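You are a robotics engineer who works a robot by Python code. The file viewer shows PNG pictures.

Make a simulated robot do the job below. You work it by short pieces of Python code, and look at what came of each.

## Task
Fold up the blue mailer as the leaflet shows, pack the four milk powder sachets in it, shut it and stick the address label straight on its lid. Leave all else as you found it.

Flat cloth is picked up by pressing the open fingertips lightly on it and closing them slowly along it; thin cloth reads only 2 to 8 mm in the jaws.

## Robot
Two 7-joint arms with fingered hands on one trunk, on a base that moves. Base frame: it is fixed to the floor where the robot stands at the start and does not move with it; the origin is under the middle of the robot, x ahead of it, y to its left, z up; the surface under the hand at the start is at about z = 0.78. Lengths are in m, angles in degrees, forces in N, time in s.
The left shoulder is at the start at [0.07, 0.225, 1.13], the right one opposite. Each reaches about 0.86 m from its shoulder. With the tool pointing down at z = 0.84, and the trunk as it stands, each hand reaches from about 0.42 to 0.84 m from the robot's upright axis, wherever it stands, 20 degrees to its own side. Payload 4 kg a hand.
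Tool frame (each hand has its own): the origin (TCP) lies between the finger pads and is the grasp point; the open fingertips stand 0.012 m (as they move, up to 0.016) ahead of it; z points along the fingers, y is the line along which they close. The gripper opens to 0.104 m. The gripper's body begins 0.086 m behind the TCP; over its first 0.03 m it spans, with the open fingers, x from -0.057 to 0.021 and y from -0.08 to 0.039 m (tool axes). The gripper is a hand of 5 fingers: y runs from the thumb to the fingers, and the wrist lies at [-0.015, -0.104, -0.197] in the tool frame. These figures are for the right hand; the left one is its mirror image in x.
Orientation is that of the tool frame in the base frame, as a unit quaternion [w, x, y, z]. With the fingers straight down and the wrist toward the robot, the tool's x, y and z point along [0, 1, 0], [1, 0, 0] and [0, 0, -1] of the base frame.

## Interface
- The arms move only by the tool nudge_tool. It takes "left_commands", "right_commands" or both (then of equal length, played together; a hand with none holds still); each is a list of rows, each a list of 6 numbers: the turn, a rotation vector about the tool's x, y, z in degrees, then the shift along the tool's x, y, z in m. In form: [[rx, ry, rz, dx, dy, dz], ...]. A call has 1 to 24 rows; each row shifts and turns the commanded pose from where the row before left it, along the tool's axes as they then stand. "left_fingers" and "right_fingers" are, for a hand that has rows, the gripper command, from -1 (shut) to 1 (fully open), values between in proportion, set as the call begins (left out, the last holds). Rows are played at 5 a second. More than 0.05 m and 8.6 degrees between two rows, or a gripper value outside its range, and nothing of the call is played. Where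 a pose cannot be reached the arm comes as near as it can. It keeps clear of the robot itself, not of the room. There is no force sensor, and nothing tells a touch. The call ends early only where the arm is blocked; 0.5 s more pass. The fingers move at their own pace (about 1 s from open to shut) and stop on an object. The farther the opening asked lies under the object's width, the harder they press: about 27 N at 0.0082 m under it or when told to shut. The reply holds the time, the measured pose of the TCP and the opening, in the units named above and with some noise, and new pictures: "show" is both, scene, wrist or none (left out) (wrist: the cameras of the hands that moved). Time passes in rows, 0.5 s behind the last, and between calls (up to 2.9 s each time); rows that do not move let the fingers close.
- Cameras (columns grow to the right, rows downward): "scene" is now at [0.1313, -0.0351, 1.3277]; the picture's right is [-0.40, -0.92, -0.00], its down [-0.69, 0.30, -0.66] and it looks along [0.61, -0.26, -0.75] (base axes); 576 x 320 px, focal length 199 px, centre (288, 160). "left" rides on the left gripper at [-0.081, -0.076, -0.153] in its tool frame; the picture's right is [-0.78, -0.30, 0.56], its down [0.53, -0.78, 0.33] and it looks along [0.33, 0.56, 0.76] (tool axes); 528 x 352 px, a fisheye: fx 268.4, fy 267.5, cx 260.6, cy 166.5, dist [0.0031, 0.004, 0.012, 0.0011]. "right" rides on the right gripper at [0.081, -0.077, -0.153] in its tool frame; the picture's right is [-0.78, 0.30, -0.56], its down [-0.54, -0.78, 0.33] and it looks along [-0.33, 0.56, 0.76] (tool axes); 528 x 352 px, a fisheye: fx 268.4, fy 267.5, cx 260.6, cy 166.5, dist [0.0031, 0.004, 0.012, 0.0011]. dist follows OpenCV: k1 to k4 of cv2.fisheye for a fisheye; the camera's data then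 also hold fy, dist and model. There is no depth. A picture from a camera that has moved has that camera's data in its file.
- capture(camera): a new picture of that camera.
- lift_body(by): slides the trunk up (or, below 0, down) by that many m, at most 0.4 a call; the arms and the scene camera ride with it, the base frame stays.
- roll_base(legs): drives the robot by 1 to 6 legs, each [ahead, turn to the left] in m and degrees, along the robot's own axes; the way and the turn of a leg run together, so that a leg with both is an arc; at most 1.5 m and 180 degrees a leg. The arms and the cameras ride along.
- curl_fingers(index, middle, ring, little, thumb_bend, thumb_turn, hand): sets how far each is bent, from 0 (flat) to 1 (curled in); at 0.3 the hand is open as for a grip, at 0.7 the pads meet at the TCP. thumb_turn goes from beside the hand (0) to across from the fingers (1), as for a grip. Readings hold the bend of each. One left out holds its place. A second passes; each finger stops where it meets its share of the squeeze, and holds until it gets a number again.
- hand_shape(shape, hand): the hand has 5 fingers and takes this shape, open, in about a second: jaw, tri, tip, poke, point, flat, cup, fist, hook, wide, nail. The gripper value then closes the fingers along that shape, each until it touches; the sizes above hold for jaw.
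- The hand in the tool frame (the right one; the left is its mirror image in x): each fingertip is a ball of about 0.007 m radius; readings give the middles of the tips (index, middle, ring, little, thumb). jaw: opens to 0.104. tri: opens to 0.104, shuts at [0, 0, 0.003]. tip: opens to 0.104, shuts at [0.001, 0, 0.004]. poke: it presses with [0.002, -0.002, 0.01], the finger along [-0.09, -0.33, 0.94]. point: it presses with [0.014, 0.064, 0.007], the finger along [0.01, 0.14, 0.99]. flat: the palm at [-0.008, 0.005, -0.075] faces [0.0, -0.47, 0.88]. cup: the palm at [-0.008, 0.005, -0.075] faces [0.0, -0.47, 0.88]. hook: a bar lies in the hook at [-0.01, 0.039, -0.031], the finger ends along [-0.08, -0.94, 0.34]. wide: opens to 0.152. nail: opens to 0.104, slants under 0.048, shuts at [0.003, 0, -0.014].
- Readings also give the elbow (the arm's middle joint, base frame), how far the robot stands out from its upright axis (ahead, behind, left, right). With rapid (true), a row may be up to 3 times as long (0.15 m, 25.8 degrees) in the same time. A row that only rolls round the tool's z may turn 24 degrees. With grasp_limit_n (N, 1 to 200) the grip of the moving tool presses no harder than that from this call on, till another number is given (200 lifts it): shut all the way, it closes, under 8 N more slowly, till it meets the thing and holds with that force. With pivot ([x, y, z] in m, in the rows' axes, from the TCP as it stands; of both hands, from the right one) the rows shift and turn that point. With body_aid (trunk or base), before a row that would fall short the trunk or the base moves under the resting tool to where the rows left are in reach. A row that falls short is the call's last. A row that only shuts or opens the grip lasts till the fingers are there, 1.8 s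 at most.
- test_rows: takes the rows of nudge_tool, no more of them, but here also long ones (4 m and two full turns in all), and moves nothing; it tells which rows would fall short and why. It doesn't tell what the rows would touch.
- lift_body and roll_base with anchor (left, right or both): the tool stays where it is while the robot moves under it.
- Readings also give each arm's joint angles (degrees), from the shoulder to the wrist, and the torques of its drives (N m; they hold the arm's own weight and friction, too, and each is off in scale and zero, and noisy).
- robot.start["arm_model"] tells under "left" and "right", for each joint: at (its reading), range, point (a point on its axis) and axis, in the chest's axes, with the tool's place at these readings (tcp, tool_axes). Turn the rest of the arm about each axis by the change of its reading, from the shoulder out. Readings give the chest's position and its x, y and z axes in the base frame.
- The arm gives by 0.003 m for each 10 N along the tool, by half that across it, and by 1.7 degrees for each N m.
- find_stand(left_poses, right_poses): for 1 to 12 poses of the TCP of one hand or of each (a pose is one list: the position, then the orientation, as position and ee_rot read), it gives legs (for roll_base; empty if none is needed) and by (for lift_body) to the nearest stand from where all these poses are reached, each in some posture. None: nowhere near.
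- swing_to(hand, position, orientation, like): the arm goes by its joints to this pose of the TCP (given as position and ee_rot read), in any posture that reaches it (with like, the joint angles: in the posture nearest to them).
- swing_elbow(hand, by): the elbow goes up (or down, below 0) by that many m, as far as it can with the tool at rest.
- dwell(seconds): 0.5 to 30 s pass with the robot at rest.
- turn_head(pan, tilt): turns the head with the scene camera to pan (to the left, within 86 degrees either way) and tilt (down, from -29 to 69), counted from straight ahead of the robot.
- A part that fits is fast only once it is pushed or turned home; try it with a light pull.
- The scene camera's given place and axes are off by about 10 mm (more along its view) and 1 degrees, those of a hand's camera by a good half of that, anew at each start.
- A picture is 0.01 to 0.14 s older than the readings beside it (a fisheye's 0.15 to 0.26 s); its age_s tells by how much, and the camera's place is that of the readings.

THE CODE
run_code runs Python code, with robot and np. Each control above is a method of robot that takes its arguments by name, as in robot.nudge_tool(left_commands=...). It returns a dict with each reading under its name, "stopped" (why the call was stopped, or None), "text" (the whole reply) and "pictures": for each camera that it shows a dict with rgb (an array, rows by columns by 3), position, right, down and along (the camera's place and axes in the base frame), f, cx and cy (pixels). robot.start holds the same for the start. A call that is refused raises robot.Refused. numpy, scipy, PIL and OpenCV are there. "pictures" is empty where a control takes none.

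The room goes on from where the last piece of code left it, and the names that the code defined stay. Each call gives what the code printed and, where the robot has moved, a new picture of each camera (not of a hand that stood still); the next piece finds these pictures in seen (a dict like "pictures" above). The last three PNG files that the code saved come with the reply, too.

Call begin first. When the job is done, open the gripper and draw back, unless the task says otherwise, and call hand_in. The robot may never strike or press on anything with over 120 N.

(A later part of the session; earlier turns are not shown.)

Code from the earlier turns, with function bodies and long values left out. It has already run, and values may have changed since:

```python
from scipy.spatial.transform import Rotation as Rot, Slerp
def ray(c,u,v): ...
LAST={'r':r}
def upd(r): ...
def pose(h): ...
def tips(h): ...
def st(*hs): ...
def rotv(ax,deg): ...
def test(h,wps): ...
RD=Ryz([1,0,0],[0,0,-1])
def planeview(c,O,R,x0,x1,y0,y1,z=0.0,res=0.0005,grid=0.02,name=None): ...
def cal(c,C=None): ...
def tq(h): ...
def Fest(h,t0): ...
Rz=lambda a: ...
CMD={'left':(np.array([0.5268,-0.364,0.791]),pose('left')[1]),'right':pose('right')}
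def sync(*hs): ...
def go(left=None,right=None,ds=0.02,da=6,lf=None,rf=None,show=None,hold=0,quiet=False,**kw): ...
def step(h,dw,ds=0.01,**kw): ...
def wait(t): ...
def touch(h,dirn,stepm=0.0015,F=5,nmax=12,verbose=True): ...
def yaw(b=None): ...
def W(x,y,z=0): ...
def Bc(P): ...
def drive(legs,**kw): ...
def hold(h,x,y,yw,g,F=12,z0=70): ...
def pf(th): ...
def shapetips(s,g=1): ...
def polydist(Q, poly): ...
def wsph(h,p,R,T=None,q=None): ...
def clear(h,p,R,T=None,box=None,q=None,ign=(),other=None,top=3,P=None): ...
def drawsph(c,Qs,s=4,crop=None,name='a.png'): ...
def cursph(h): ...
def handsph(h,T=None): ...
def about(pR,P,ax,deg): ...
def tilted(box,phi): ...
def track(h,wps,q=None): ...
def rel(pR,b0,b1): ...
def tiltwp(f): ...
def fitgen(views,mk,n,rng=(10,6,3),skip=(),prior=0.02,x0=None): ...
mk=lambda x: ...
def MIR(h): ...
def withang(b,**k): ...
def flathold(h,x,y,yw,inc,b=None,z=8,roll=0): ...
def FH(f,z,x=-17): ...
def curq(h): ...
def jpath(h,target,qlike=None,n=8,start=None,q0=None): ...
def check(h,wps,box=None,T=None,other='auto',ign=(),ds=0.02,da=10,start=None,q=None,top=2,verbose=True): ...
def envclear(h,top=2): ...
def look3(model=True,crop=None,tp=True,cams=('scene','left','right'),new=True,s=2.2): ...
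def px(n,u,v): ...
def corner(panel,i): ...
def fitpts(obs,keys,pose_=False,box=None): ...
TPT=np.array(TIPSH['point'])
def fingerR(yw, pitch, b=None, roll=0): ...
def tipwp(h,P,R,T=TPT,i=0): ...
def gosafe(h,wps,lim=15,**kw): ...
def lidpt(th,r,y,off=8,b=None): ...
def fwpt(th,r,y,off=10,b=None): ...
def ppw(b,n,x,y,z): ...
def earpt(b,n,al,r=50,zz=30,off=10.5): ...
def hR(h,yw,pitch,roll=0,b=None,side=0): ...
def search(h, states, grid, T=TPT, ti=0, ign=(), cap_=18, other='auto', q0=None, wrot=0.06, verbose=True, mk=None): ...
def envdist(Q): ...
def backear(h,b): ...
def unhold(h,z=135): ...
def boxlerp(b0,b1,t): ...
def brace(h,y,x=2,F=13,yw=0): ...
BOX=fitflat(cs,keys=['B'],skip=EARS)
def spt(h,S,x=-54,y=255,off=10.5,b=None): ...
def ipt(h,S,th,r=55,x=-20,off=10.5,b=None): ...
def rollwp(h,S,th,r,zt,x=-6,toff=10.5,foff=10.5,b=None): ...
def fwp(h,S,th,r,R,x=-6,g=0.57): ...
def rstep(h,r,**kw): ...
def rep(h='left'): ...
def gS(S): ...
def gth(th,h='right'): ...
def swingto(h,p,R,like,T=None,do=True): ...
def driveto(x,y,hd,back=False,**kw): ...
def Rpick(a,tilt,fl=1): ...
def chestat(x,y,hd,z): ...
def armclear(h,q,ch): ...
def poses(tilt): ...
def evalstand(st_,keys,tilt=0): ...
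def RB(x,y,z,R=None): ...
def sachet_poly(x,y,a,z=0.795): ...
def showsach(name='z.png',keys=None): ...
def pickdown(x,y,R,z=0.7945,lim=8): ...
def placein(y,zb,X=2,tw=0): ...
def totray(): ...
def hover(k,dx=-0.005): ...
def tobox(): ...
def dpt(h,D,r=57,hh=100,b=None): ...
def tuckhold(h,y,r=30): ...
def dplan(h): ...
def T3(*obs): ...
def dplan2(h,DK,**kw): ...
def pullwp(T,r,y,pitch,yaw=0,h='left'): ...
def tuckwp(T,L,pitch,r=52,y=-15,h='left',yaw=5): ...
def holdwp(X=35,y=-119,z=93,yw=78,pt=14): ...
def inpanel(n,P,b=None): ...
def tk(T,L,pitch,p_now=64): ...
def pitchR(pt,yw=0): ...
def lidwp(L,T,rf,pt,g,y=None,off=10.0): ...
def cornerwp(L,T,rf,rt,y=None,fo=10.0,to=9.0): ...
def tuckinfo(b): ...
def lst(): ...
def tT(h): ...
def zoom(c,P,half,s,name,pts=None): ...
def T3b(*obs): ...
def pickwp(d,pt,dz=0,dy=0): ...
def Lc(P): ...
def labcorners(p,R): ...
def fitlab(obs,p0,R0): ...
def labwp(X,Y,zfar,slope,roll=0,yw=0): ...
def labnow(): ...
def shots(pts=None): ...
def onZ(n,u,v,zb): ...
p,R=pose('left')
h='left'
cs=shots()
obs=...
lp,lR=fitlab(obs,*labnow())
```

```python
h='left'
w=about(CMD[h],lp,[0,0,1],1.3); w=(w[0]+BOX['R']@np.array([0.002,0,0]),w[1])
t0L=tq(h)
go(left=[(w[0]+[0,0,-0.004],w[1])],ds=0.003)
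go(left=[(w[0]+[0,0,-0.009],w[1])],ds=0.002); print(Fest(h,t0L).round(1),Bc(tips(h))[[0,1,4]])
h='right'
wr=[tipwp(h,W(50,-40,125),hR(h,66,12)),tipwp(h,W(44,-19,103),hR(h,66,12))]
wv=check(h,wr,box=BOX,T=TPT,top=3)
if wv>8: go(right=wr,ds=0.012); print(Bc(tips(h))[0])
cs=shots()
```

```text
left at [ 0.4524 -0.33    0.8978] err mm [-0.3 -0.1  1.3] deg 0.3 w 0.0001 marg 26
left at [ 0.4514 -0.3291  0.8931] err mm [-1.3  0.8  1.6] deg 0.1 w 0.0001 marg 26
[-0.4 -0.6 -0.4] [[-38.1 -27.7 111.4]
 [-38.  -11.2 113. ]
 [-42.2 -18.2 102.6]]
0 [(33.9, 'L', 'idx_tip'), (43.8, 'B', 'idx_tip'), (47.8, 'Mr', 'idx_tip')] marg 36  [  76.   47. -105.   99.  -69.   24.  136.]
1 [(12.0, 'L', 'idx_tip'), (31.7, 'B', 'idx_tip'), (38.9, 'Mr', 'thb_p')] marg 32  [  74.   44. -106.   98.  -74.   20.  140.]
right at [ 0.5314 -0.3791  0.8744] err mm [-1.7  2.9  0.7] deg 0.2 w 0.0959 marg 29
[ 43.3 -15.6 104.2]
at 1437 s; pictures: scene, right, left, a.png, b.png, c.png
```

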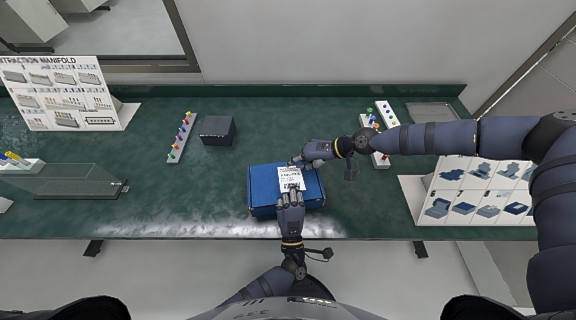

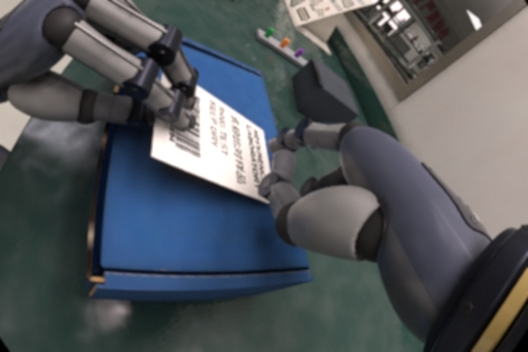

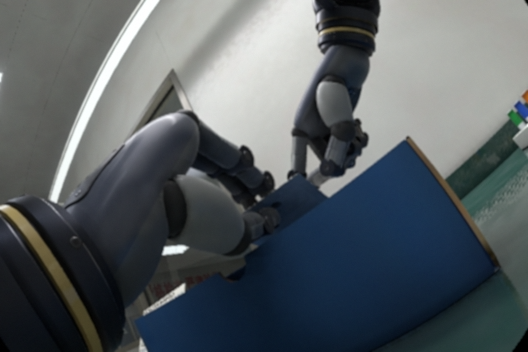

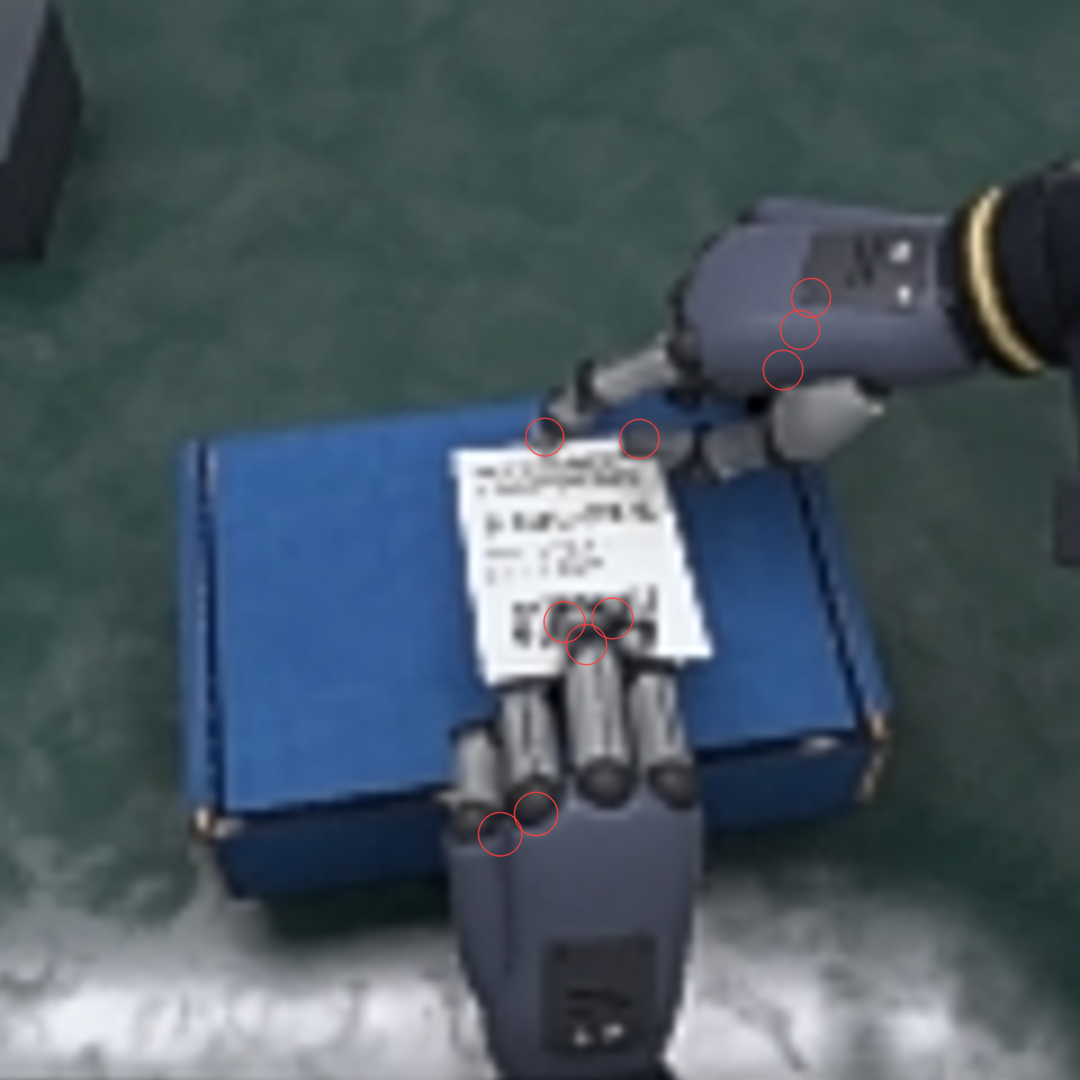

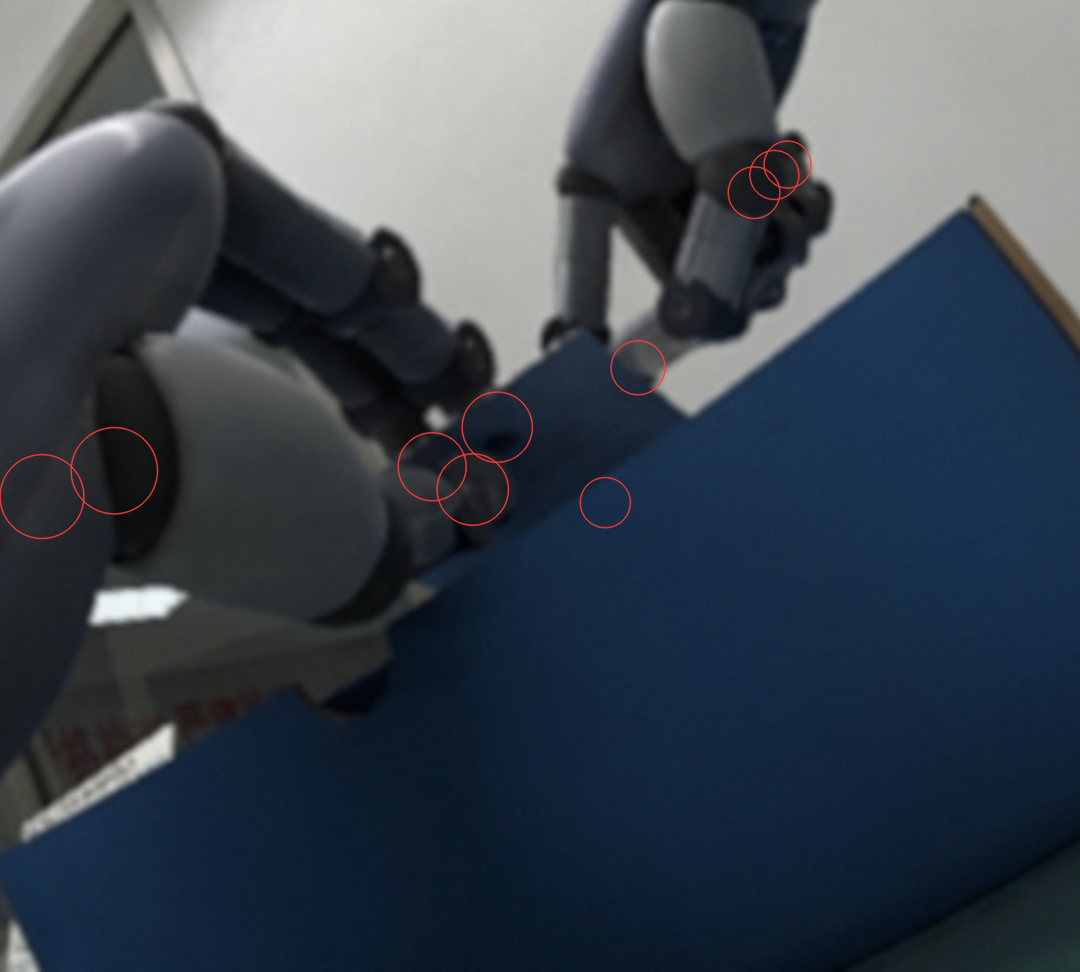

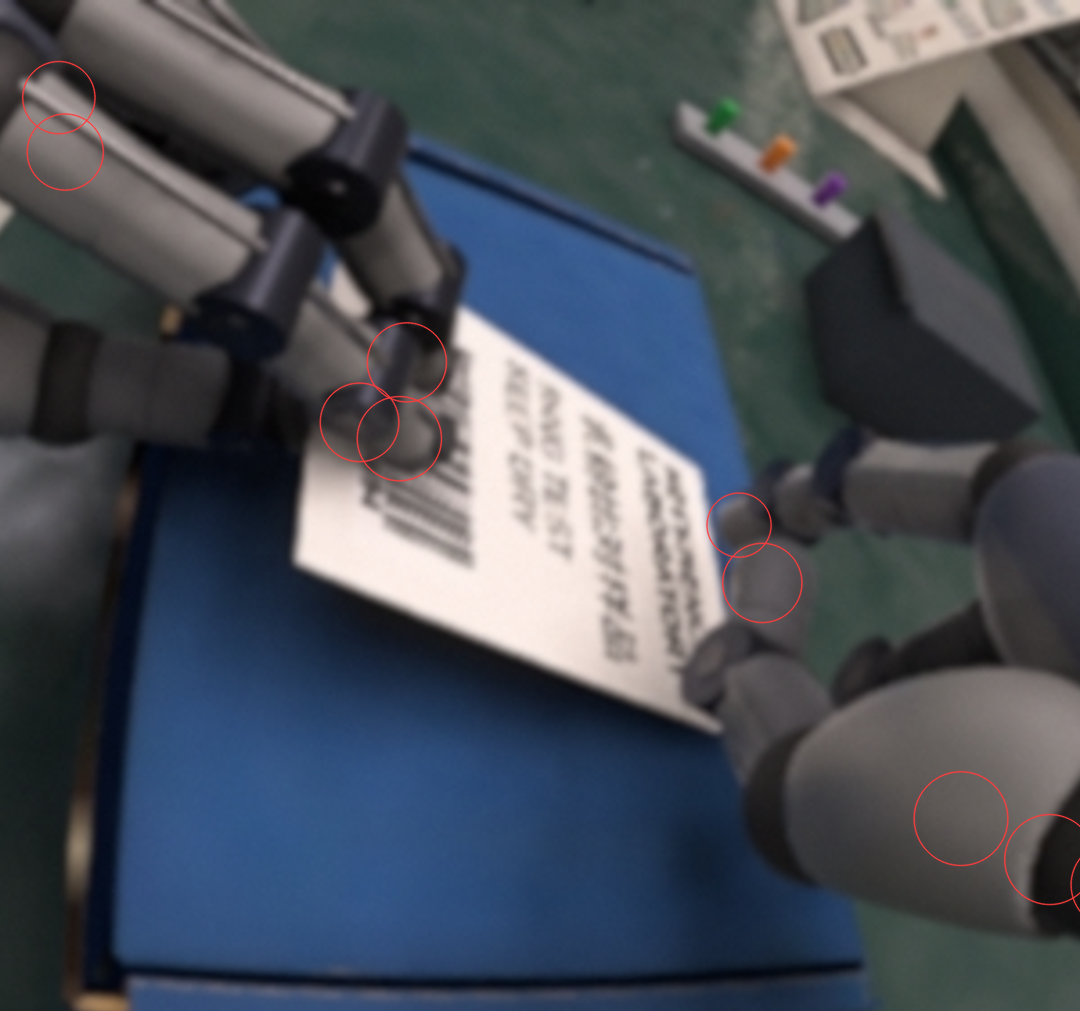

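```python
p,R=pose('left')
obs=[('a',451,451,'BL'),('a',713,656,'FR'),('a',487,686,'FL'),('b',588,329,'FR'),('c',294,566,'FR'),('c',701,467,'BL')]
lp,lR=fitlab(obs,*labnow())
print('fit  ',{k:Bc(v) for k,v in labcorners(lp,lR).items()},Rot.from_matrix(BOX['R'].T@lR).as_euler('ZYX',degrees=True).round(1))
# edge directions from the right camera: label's right edge vs lid's right edge, on their own heights
def onplane(n,u,v,p0,nrm):
    c,uu,vv=px(n,u,v); d=ray(c,uu,vv); o=np.array(c['position']); return o+d*((p0-o)@nrm)/(d@nrm)
e=[Bc(onplane('c',u,v,lp,lR[:,2])) for u,v in ((294,566),(718,733),(463,306),(701,467),(722,610))]; print(e)
print('lid edge',[Bc(onZ('c',u,v,z)) for u,v,z in ((118,962,80),(860,962,84),(690,272,84),(753,490,84))])
planeview(cal(cs[2]),BOX['O'],BOX['R'],-0.11,0.11,-0.15,0.15,z=0.083,res=0.0003,name='d.png');
planeview(cal(cs[0]),BOX['O'],BOX['R'],-0.11,0.11,-0.15,0.15,z=0.083,res=0.0003,name='y.png');
```

```text
res [-0.9 -0.2 -1.  -0.8 -1.2  0.2 -0.5 -0.2 -0.1  0.6  0.   0.1]
fit   {'FL': array([-55.1,  21.2, 106.4]), 'FR': array([-53.9, -56.7, 110.4]), 'BR': array([ 58.6, -56.1,  86.7]), 'BL': array([57.4, 21.8, 82.7])} [ 0.3 11.9 -3. ]
[array([-53.8, -56.2, 110.4]), array([ 37.9, -60.3,  91.3]), array([-19.5,  28.7,  98.5]), array([57.5, 22. , 82.6]), array([ 50.4, -25.9,  86.8])]
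lid edge [array([ -70.8, -107.7,   80. ]), array([  72.9, -107.1,   84. ]), array([ 70.2, 109.1,  84. ]), array([73.7, 18.9, 84. ])]
at 1437 s; pictures: d.png, y.png
```

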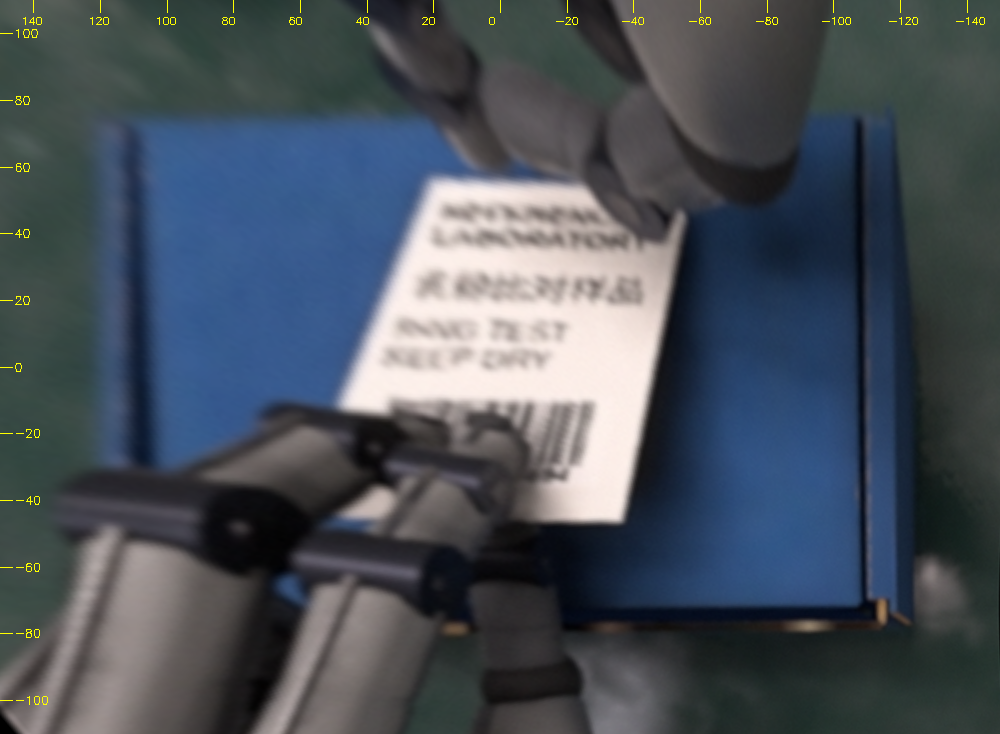

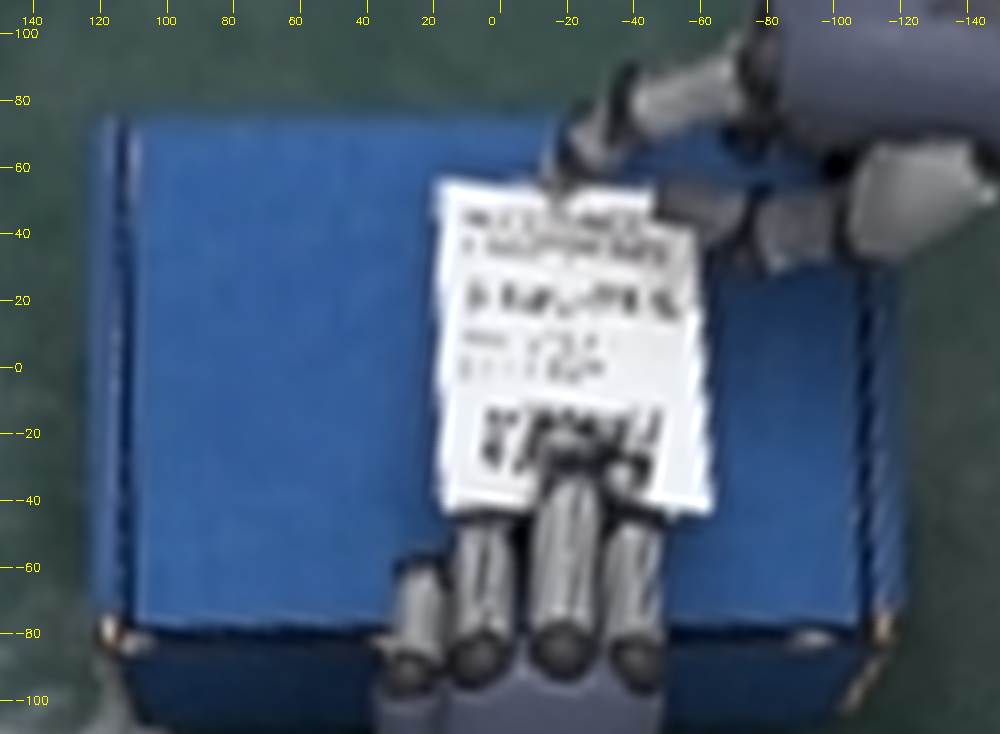

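```python
h='left'
w=about(CMD[h],W(55,-19,84),[0,0,1],0.7); go(left=[(w[0]+[0,0,-0.001],w[1])],quiet=True)
h='right'; sync(h)
d=W(44,-19,97)-tips(h)[0]; step(h,d,quiet=True); print(Bc(tips(h))[0])
t0R=touch(h,[0,0,-1],stepm=0.002,F=2.2,nmax=5); print(Bc(tips(h))[0])
upd(robot.curl_fingers(hand='left',index=0.58,middle=0.58)); print(Bc(tips('left'))[[0,1,4]],LAST['r']['left_bend'],Fest('right',t0R).round(1))
cs=shots()
```

```text
[ 45.2 -21.4  97.1]
  [ 0.5325 -0.3839  0.8653] lag 0.1 [-0.4 -1.   1. ] tipz [0.8785 0.9194 0.9247 0.9288 0.8983]
  [ 0.5333 -0.3825  0.8629] lag -0.3 [-0.3 -0.9  0.7] tipz [0.8761 0.917  0.9223 0.9264 0.8959]
  [ 0.5337 -0.3837  0.8614] lag 0.2 [-0.3 -0.5  1. ] tipz [0.8746 0.9155 0.9208 0.9249 0.8944]
  [ 0.5339 -0.384   0.8594] lag 0.2 [0.6 1.4 0.3] tipz [0.8726 0.9135 0.9188 0.9229 0.8924]
  [ 0.5327 -0.3844  0.8589] lag 1.7 [0.5 0.4 3.2] tipz [0.8727 0.913  0.9182 0.9223 0.892 ]
[ 44.  -21.6  89.3]
[[-36.8 -32.6 118.5]
 [-34.9 -16.9 121.6]
 [-41.7 -21.4  99.4]] [0.66, 0.63, 1.0, 1.0, 0.68, 1.0] [1.1 1.2 3.4]
at 1442 s; pictures: scene, right, left, a.png, b.png, c.png
```

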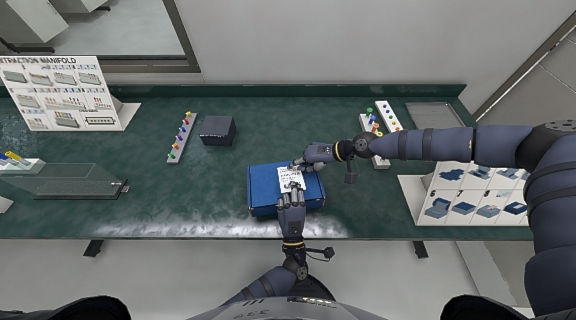

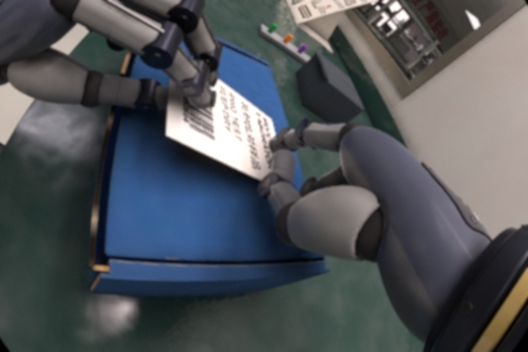

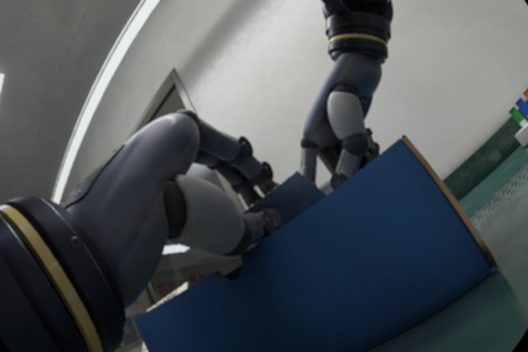

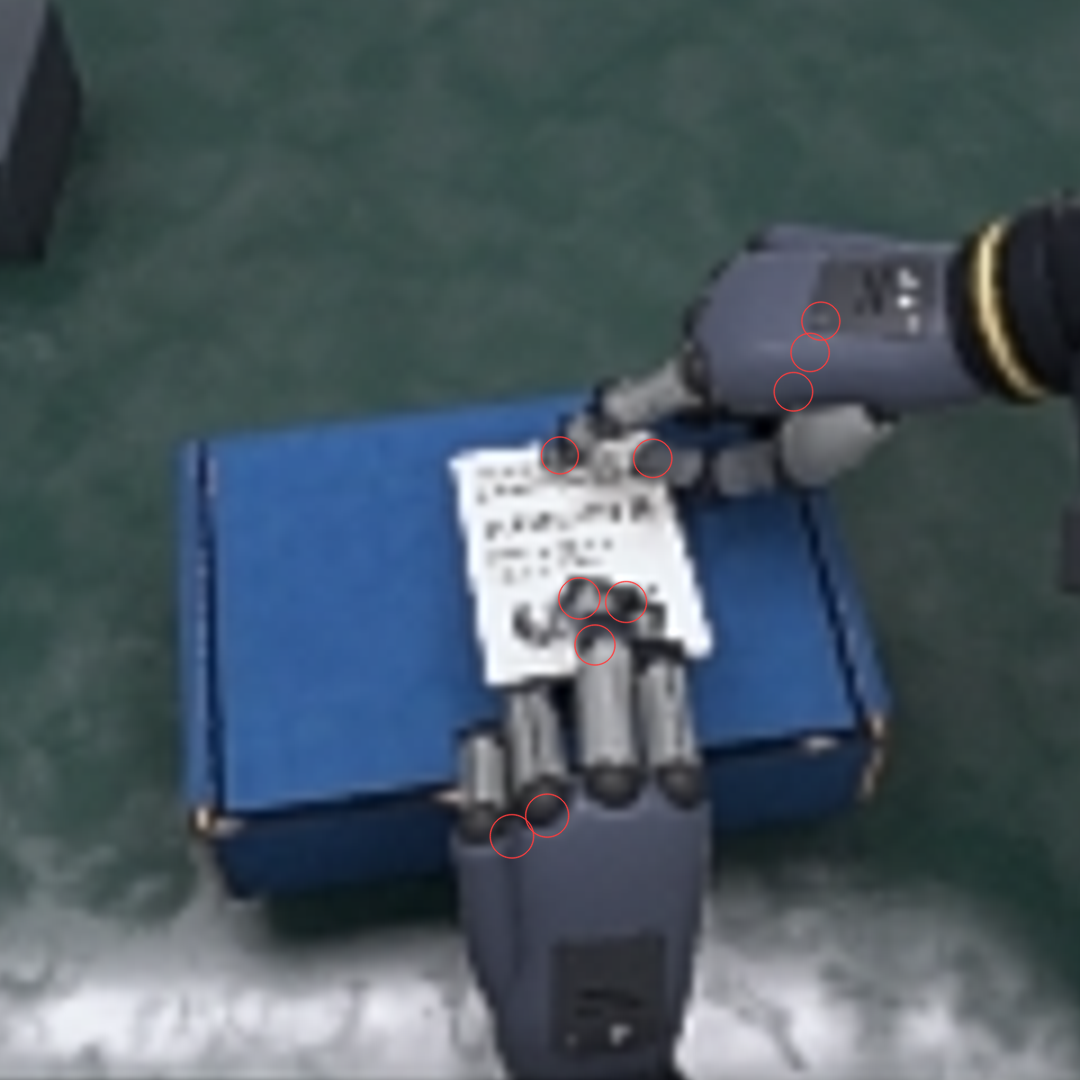

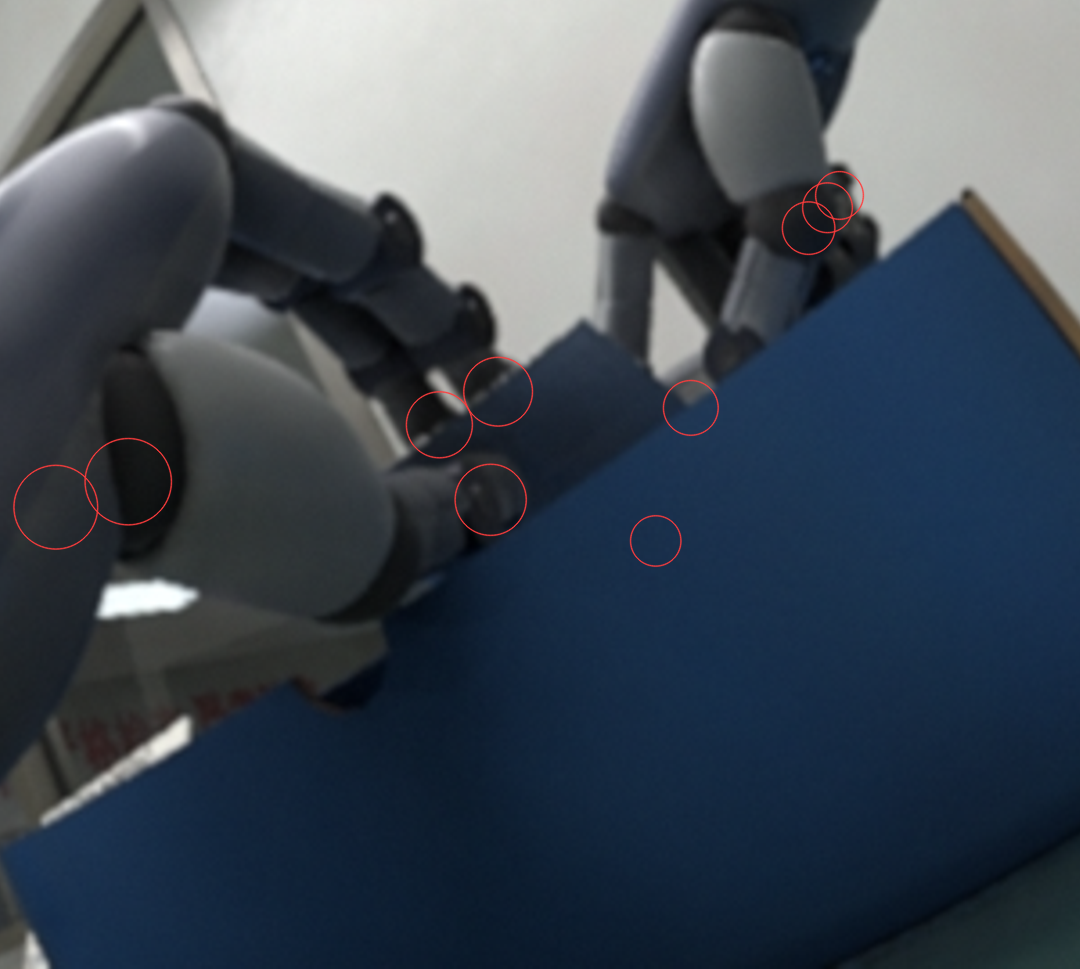

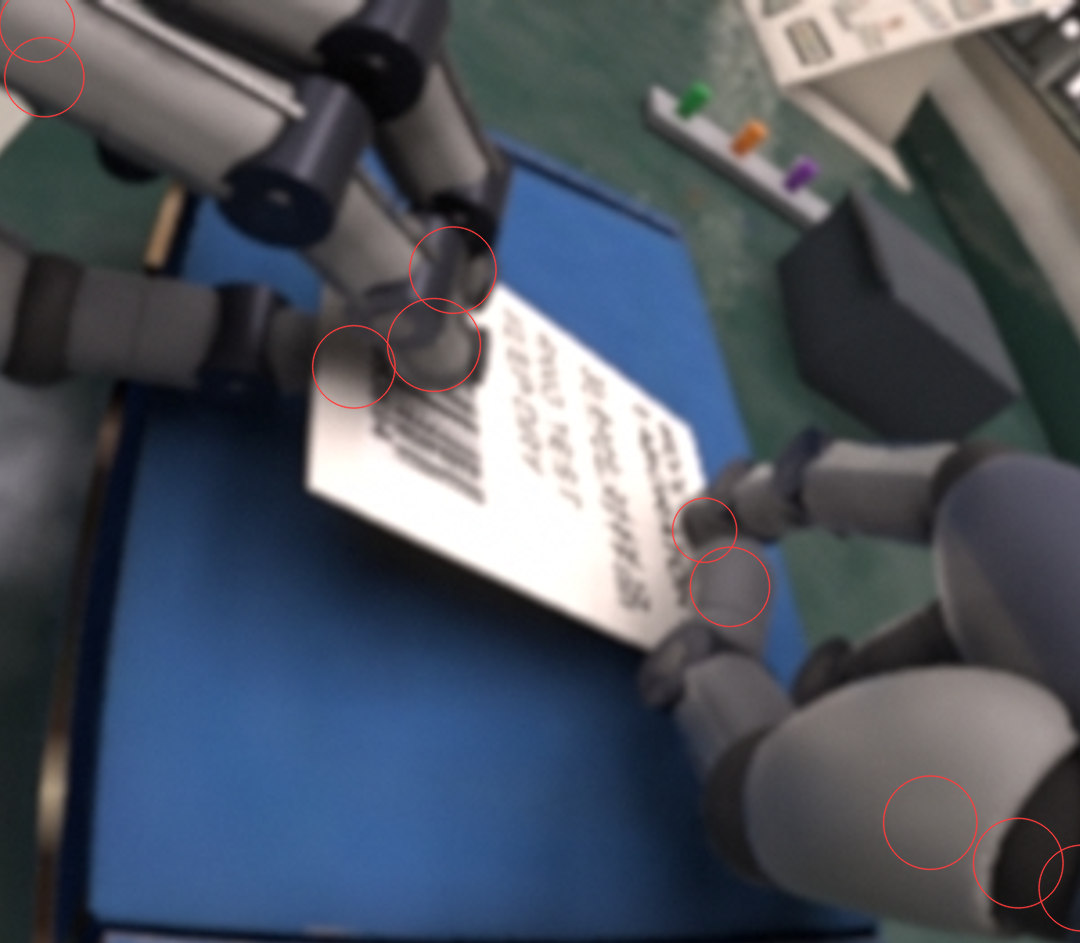

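```python
h='left'
step(h,BOX['R']@np.array([-0.036,0,0.0005]),ds=0.004); print(Bc(tips(h))[[0,1,4]],Fest('right',t0R).round(1),Bc(tips('right'))[0])
cs=shots()
planeview(cal(cs[0]),BOX['O'],BOX['R'],-0.11,0.11,-0.15,0.15,z=0.082,res=0.0003,name='y.png');
planeview(cal(cs[2]),BOX['O'],BOX['R'],-0.11,0.11,-0.15,0.15,z=0.082,res=0.0003,name='d.png');
```

```text
left at [ 0.4161 -0.3357  0.8895] err mm [-1.  -0.3 -1.5] deg 0.1 w 0.0177 marg 26
[[-70.7 -32.7 127.9]
 [-69.5 -14.3 130.6]
 [-77.2 -21.1  98.2]] [ 0.2 -0.1 -0.4] [ 44.4 -20.7  89.2]
at 1445 s; pictures: scene, left, c.png, y.png, d.png
```

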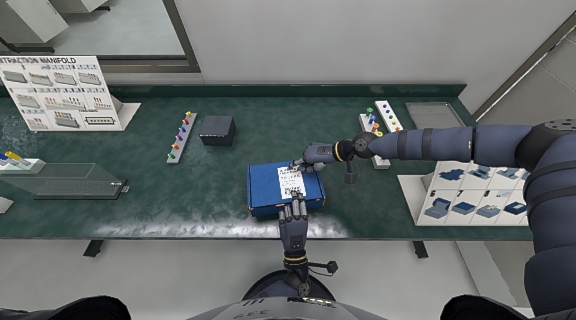

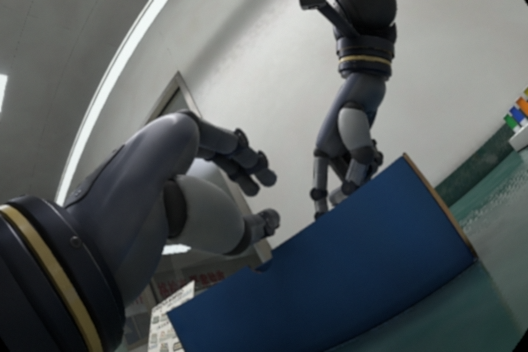

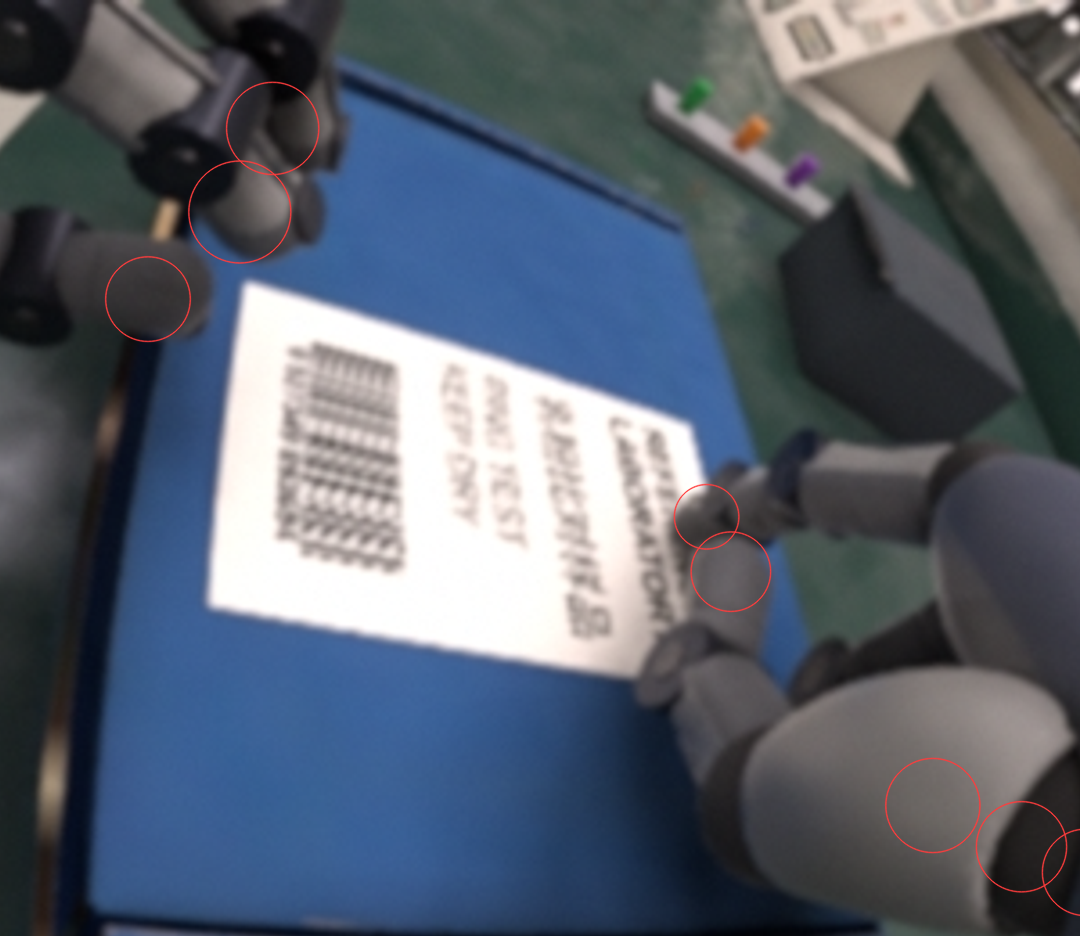

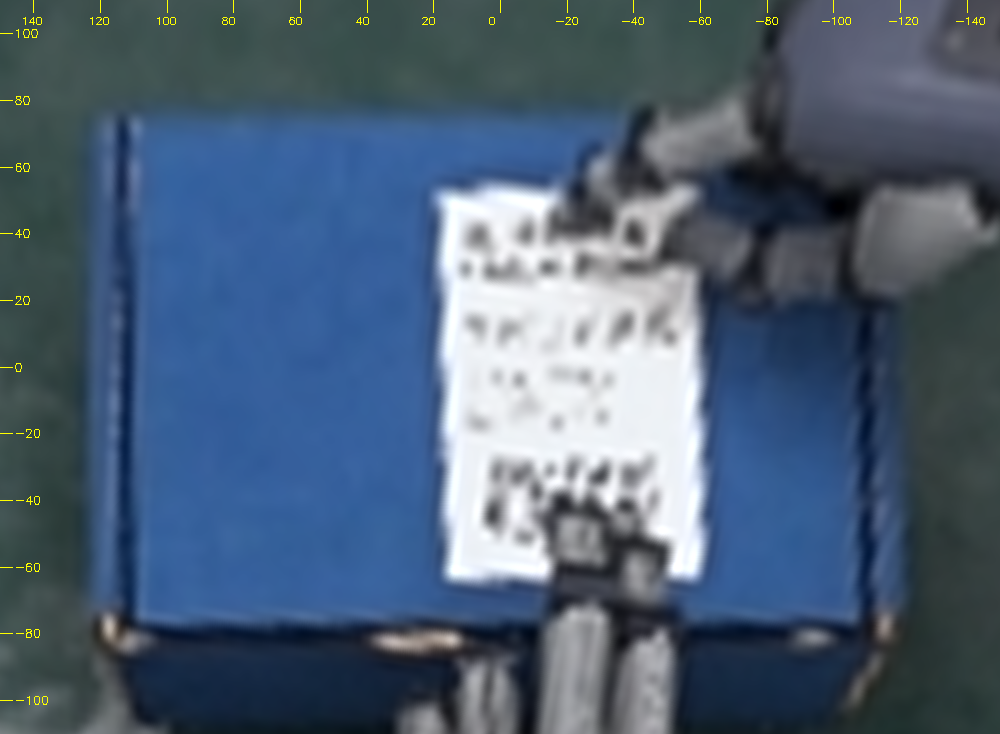

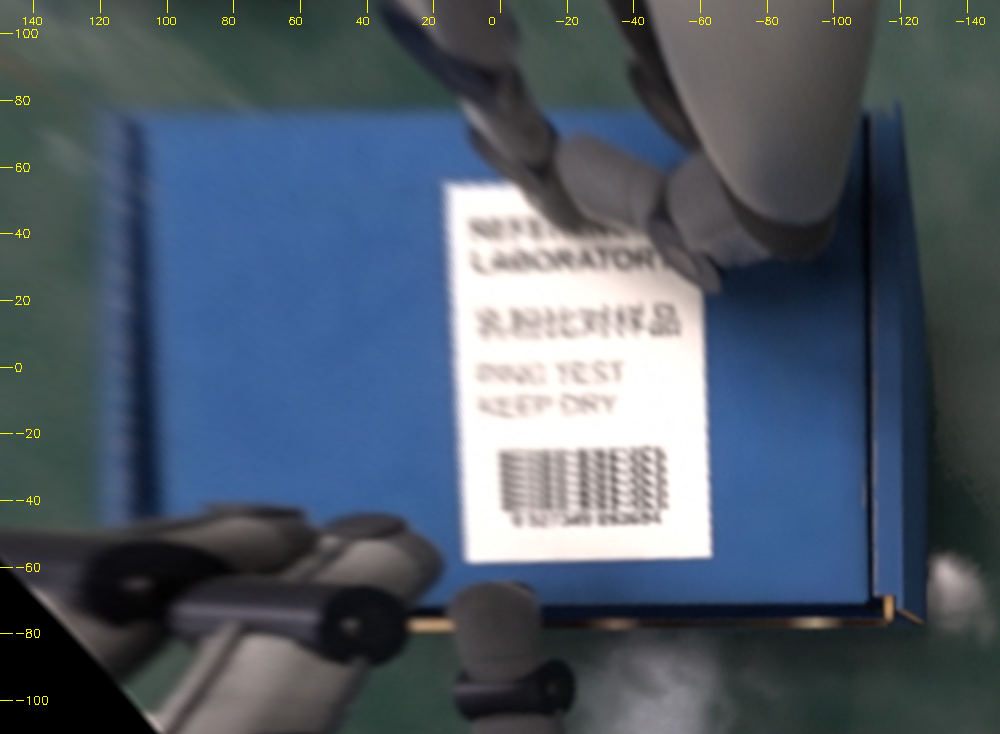

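```python
h='right'
t0R=touch(h,[0,0,-1],stepm=0.0025,F=10,nmax=6); wait(1.0); print(Bc(tips(h))[0])
h='left'; p,R=CMD[h]
wl=[(p+[-0.012,0,0.03],None),(p+[-0.005,0.05,0.09],rotv(BOX['R'][:,1],12)@R),(np.array([0.47,-0.14,1.0]),Rz(-25)@RD@rotv([1,0,0],-50))]
wv=check(h,wl,box=BOX,T=tT(h)/1000*MIR(h),top=3); print(test(h,wl).split('\n')[0])
if wv>-3: gosafe(h,wl,ds=0.015,da=5)
st(h)
```

```text
[ 0.5327 -0.3839  0.8561] lag 1.4 [-0.7 -0.2  2.4] tipz [0.8706 0.9102 0.9155 0.9196 0.8891]
  [ 0.5321 -0.3834  0.8536] lag 1.4 [0.7 1.1 2.1] tipz [0.8673 0.9077 0.913  0.9171 0.8866]
  [ 0.5322 -0.3834  0.8531] lag 3.4 [0.6 0.3 6.5] tipz [0.8672 0.907  0.9123 0.9164 0.8863]
  [ 0.5327 -0.3838  0.8519] lag 4.7 [0.7 0.1 8.7] tipz [0.8667 0.9057 0.9109 0.915  0.8853]
  [ 0.5339 -0.3815  0.8522] lag 7.5 [ 0.9 -0.4 11.6] tipz [0.8675 0.9059 0.9111 0.9152 0.8858]
[ 45.2 -19.6  83.2]
0 [(22.6, 'F', 'thb_d'), (27.0, 'L', 'thb_tip'), (27.7, 'T', 'thb_d')] marg 27  [-14.   5. -58.  90.  48.  72. -74.]
1 [(50.0, 'F', 'thb_d'), (53.0, 'L', 'thb_d'), (54.0, 'T', 'thb_d')] marg 26  [-19.  12. -55. 118.  68.  58. -95.]
2 [(95.8, 'F', 'thb_d'), (96.0, 'L', 'thb_d'), (98.5, 'T', 'thb_d')] marg 6  [ -3.  70. -43. 137. 120.  37. -73.]
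every row is in reach
left [ 0.4041 -0.3354  0.9203] err [-1.  -0.  -0.7] marg 27 [(96, 'table', 'cam'), (306, 'leaflet', 'cam'), (354, 'rack', 'idx_tip')]
left [ 0.4112 -0.286   0.9822] err [-0.9 -0.6  1.2] marg 26 [(173, 'table', 'thb_p'), (369, 'disp', 'mid_tip'), (373, 'leaflet', 'cam')]
left [ 0.4691 -0.1409  1.0011] err [-0.9 -0.9  1.1] marg 6 [(204, 'table', 'thb_d'), (272, 'disp', 'mid_tip'), (332, 'tank', 'arm')]
left p [ 0.4691 -0.1409  1.0011] y [ 0.58 -0.28  0.76] z [ 0.69 -0.32 -0.65] w 0.0174 q [-22.5, 55.5, -17.3, 137.8, 134.7, 22.3, -96.2] elb [0.0585, 0.1859, 1.0731]
at 1455 s; pictures: scene, right, left
```

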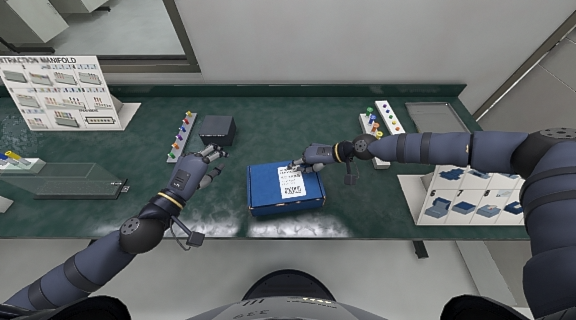

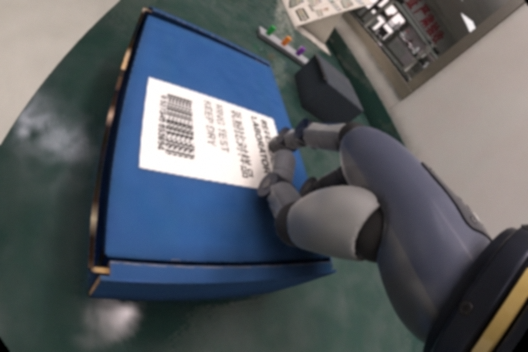

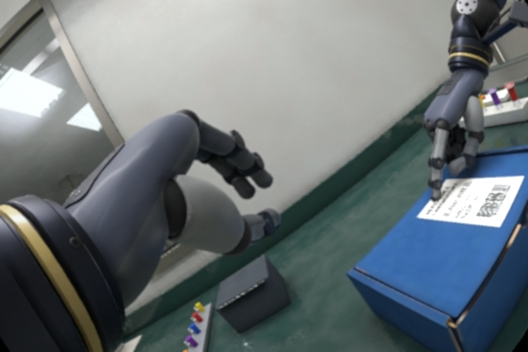

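```python
h='right'
PP=[(-2,-20),(-46,-21),(-46,6),(42,7),(42,-47),(-46,-48)]
Rp=hR(h,72,12)
wv=check(h,[tipwp(h,W(x,y,z),Rp) for x,y in PP for z in (98,84)],box=BOX,T=TPT,top=2,ign=[('idx','L'),('idx','T'),('idx','Dr')])
step(h,[0,0,0.022],ds=0.006,quiet=True); sync(h)
if wv>8:
  for x,y in PP:
    go(right=[tipwp(h,W(x,y,99),Rp)],ds=0.015,da=3,quiet=True)
    go(right=[tipwp(h,W(x,y,88.5),Rp)],ds=0.004,quiet=True)
    t0R=touch(h,[0,0,-1],stepm=0.003,F=9.5,nmax=7,verbose=False); wait(1.0)
    print((x,y),Bc(tips(h))[0],Fest(h,t0R).round(1),envclear(h,1))
    go(right=[(CMD[h][0]+[0,0,(W(0,0,99)[2]-(CMD[h][0]+CMD[h][1]@TPT[0])[2])],None)],ds=0.007,quiet=True)
go(right=[tipwp(h,W(40,-110,190),hR(h,70,12))],ds=0.02)
cs=shots()
```

```text
0 [(11.2, 'L', 'thb_d'), (18.7, 'Mr', 'thb_p')] marg 34  [  75.   46. -109.  102.  -67.   21.  129.]
1 [(13.6, 'L', 'thb_d'), (19.1, 'Mr', 'thb_p')] marg 41  [  71.   46. -106.  100.  -69.   21.  128.]
2 [(18.5, 'L', 'thb_d'), (23.4, 'Mr', 'thb_p')] marg 29  [  65.   52. -100.  111.  -87.   24.  143.]
3 [(14.5, 'L', 'thb_d'), (15.4, 'F', 'thb_d')] marg 31  [ 59.  52. -94. 109. -88.  25. 141.]
4 [(21.5, 'L', 'thb_d'), (22.3, 'F', 'thb_d')] marg 22  [  49.   49.  -81.  111. -100.   34.  150.]
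5 [(14.5, 'L', 'thb_d'), (15.4, 'F', 'thb_d')] marg 25  [  43.   47.  -75.  109. -101.   37.  147.]
6 [(16.9, 'L', 'thb_d'), (23.6, 'T', 'thb_d')] marg 28  [ 46.  37. -65.  93. -93.  47. 136.]
7 [(12.8, 'L', 'thb_d'), (22.1, 'B', 'rng_p')] marg 38  [ 45.  36. -66.  91. -92.  46. 134.]
8 [(17.5, 'L', 'thb_d'), (24.2, 'Mr', 'thb_d')] marg 40  [ 47.  43. -67.  91. -83.  47. 127.]
9 [(11.2, 'Mr', 'thb_d'), (12.8, 'Ir', 'thb_d')] marg 47  [ 47.  43. -68.  90. -81.  45. 125.]
10 [(13.6, 'Mr', 'thb_d'), (15.4, 'Ir', 'thb_d')] marg 34  [ 44.  55. -73. 110. -88.  37. 136.]
11 [(11.1, 'Mr', 'thb_d'), (12.8, 'Ir', 'thb_d')] marg 36  [ 43.  54. -73. 108. -88.  36. 134.]
(-2, -20) [ -0.5 -18.7  83.1] [ 0.2 -0.2 13.4] [(79, 'table', 'idx_tip')]
(-46, -21) [-47.1 -20.3  80.9] [ 0.8 -0.8 10.3] [(77, 'table', 'idx_tip')]
(-46, 6) [-47.2   8.3  80.5] [ 1.4 -2.1 11.9] [(76, 'table', 'idx_tip')]
(42, 7) [44.9  6.9 83.3] [-1.5 -0.7 11.1] [(79, 'table', 'idx_tip')]
(42, -47) [ 41.8 -45.2  84.2] [-0.3 -1.  11.5] [(74, 'leaflet', 'arm')]
(-46, -48) [-43.6 -45.   81.6] [ 1.3 -0.9 11.1] [(78, 'table', 'idx_tip')]
right at [ 0.5454 -0.474   0.9633] err mm [ 1.1 -1.   2.6] deg 0.2 w 0.0 marg 44
at 1503 s; pictures: scene, right, a.png, b.png, c.png
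```

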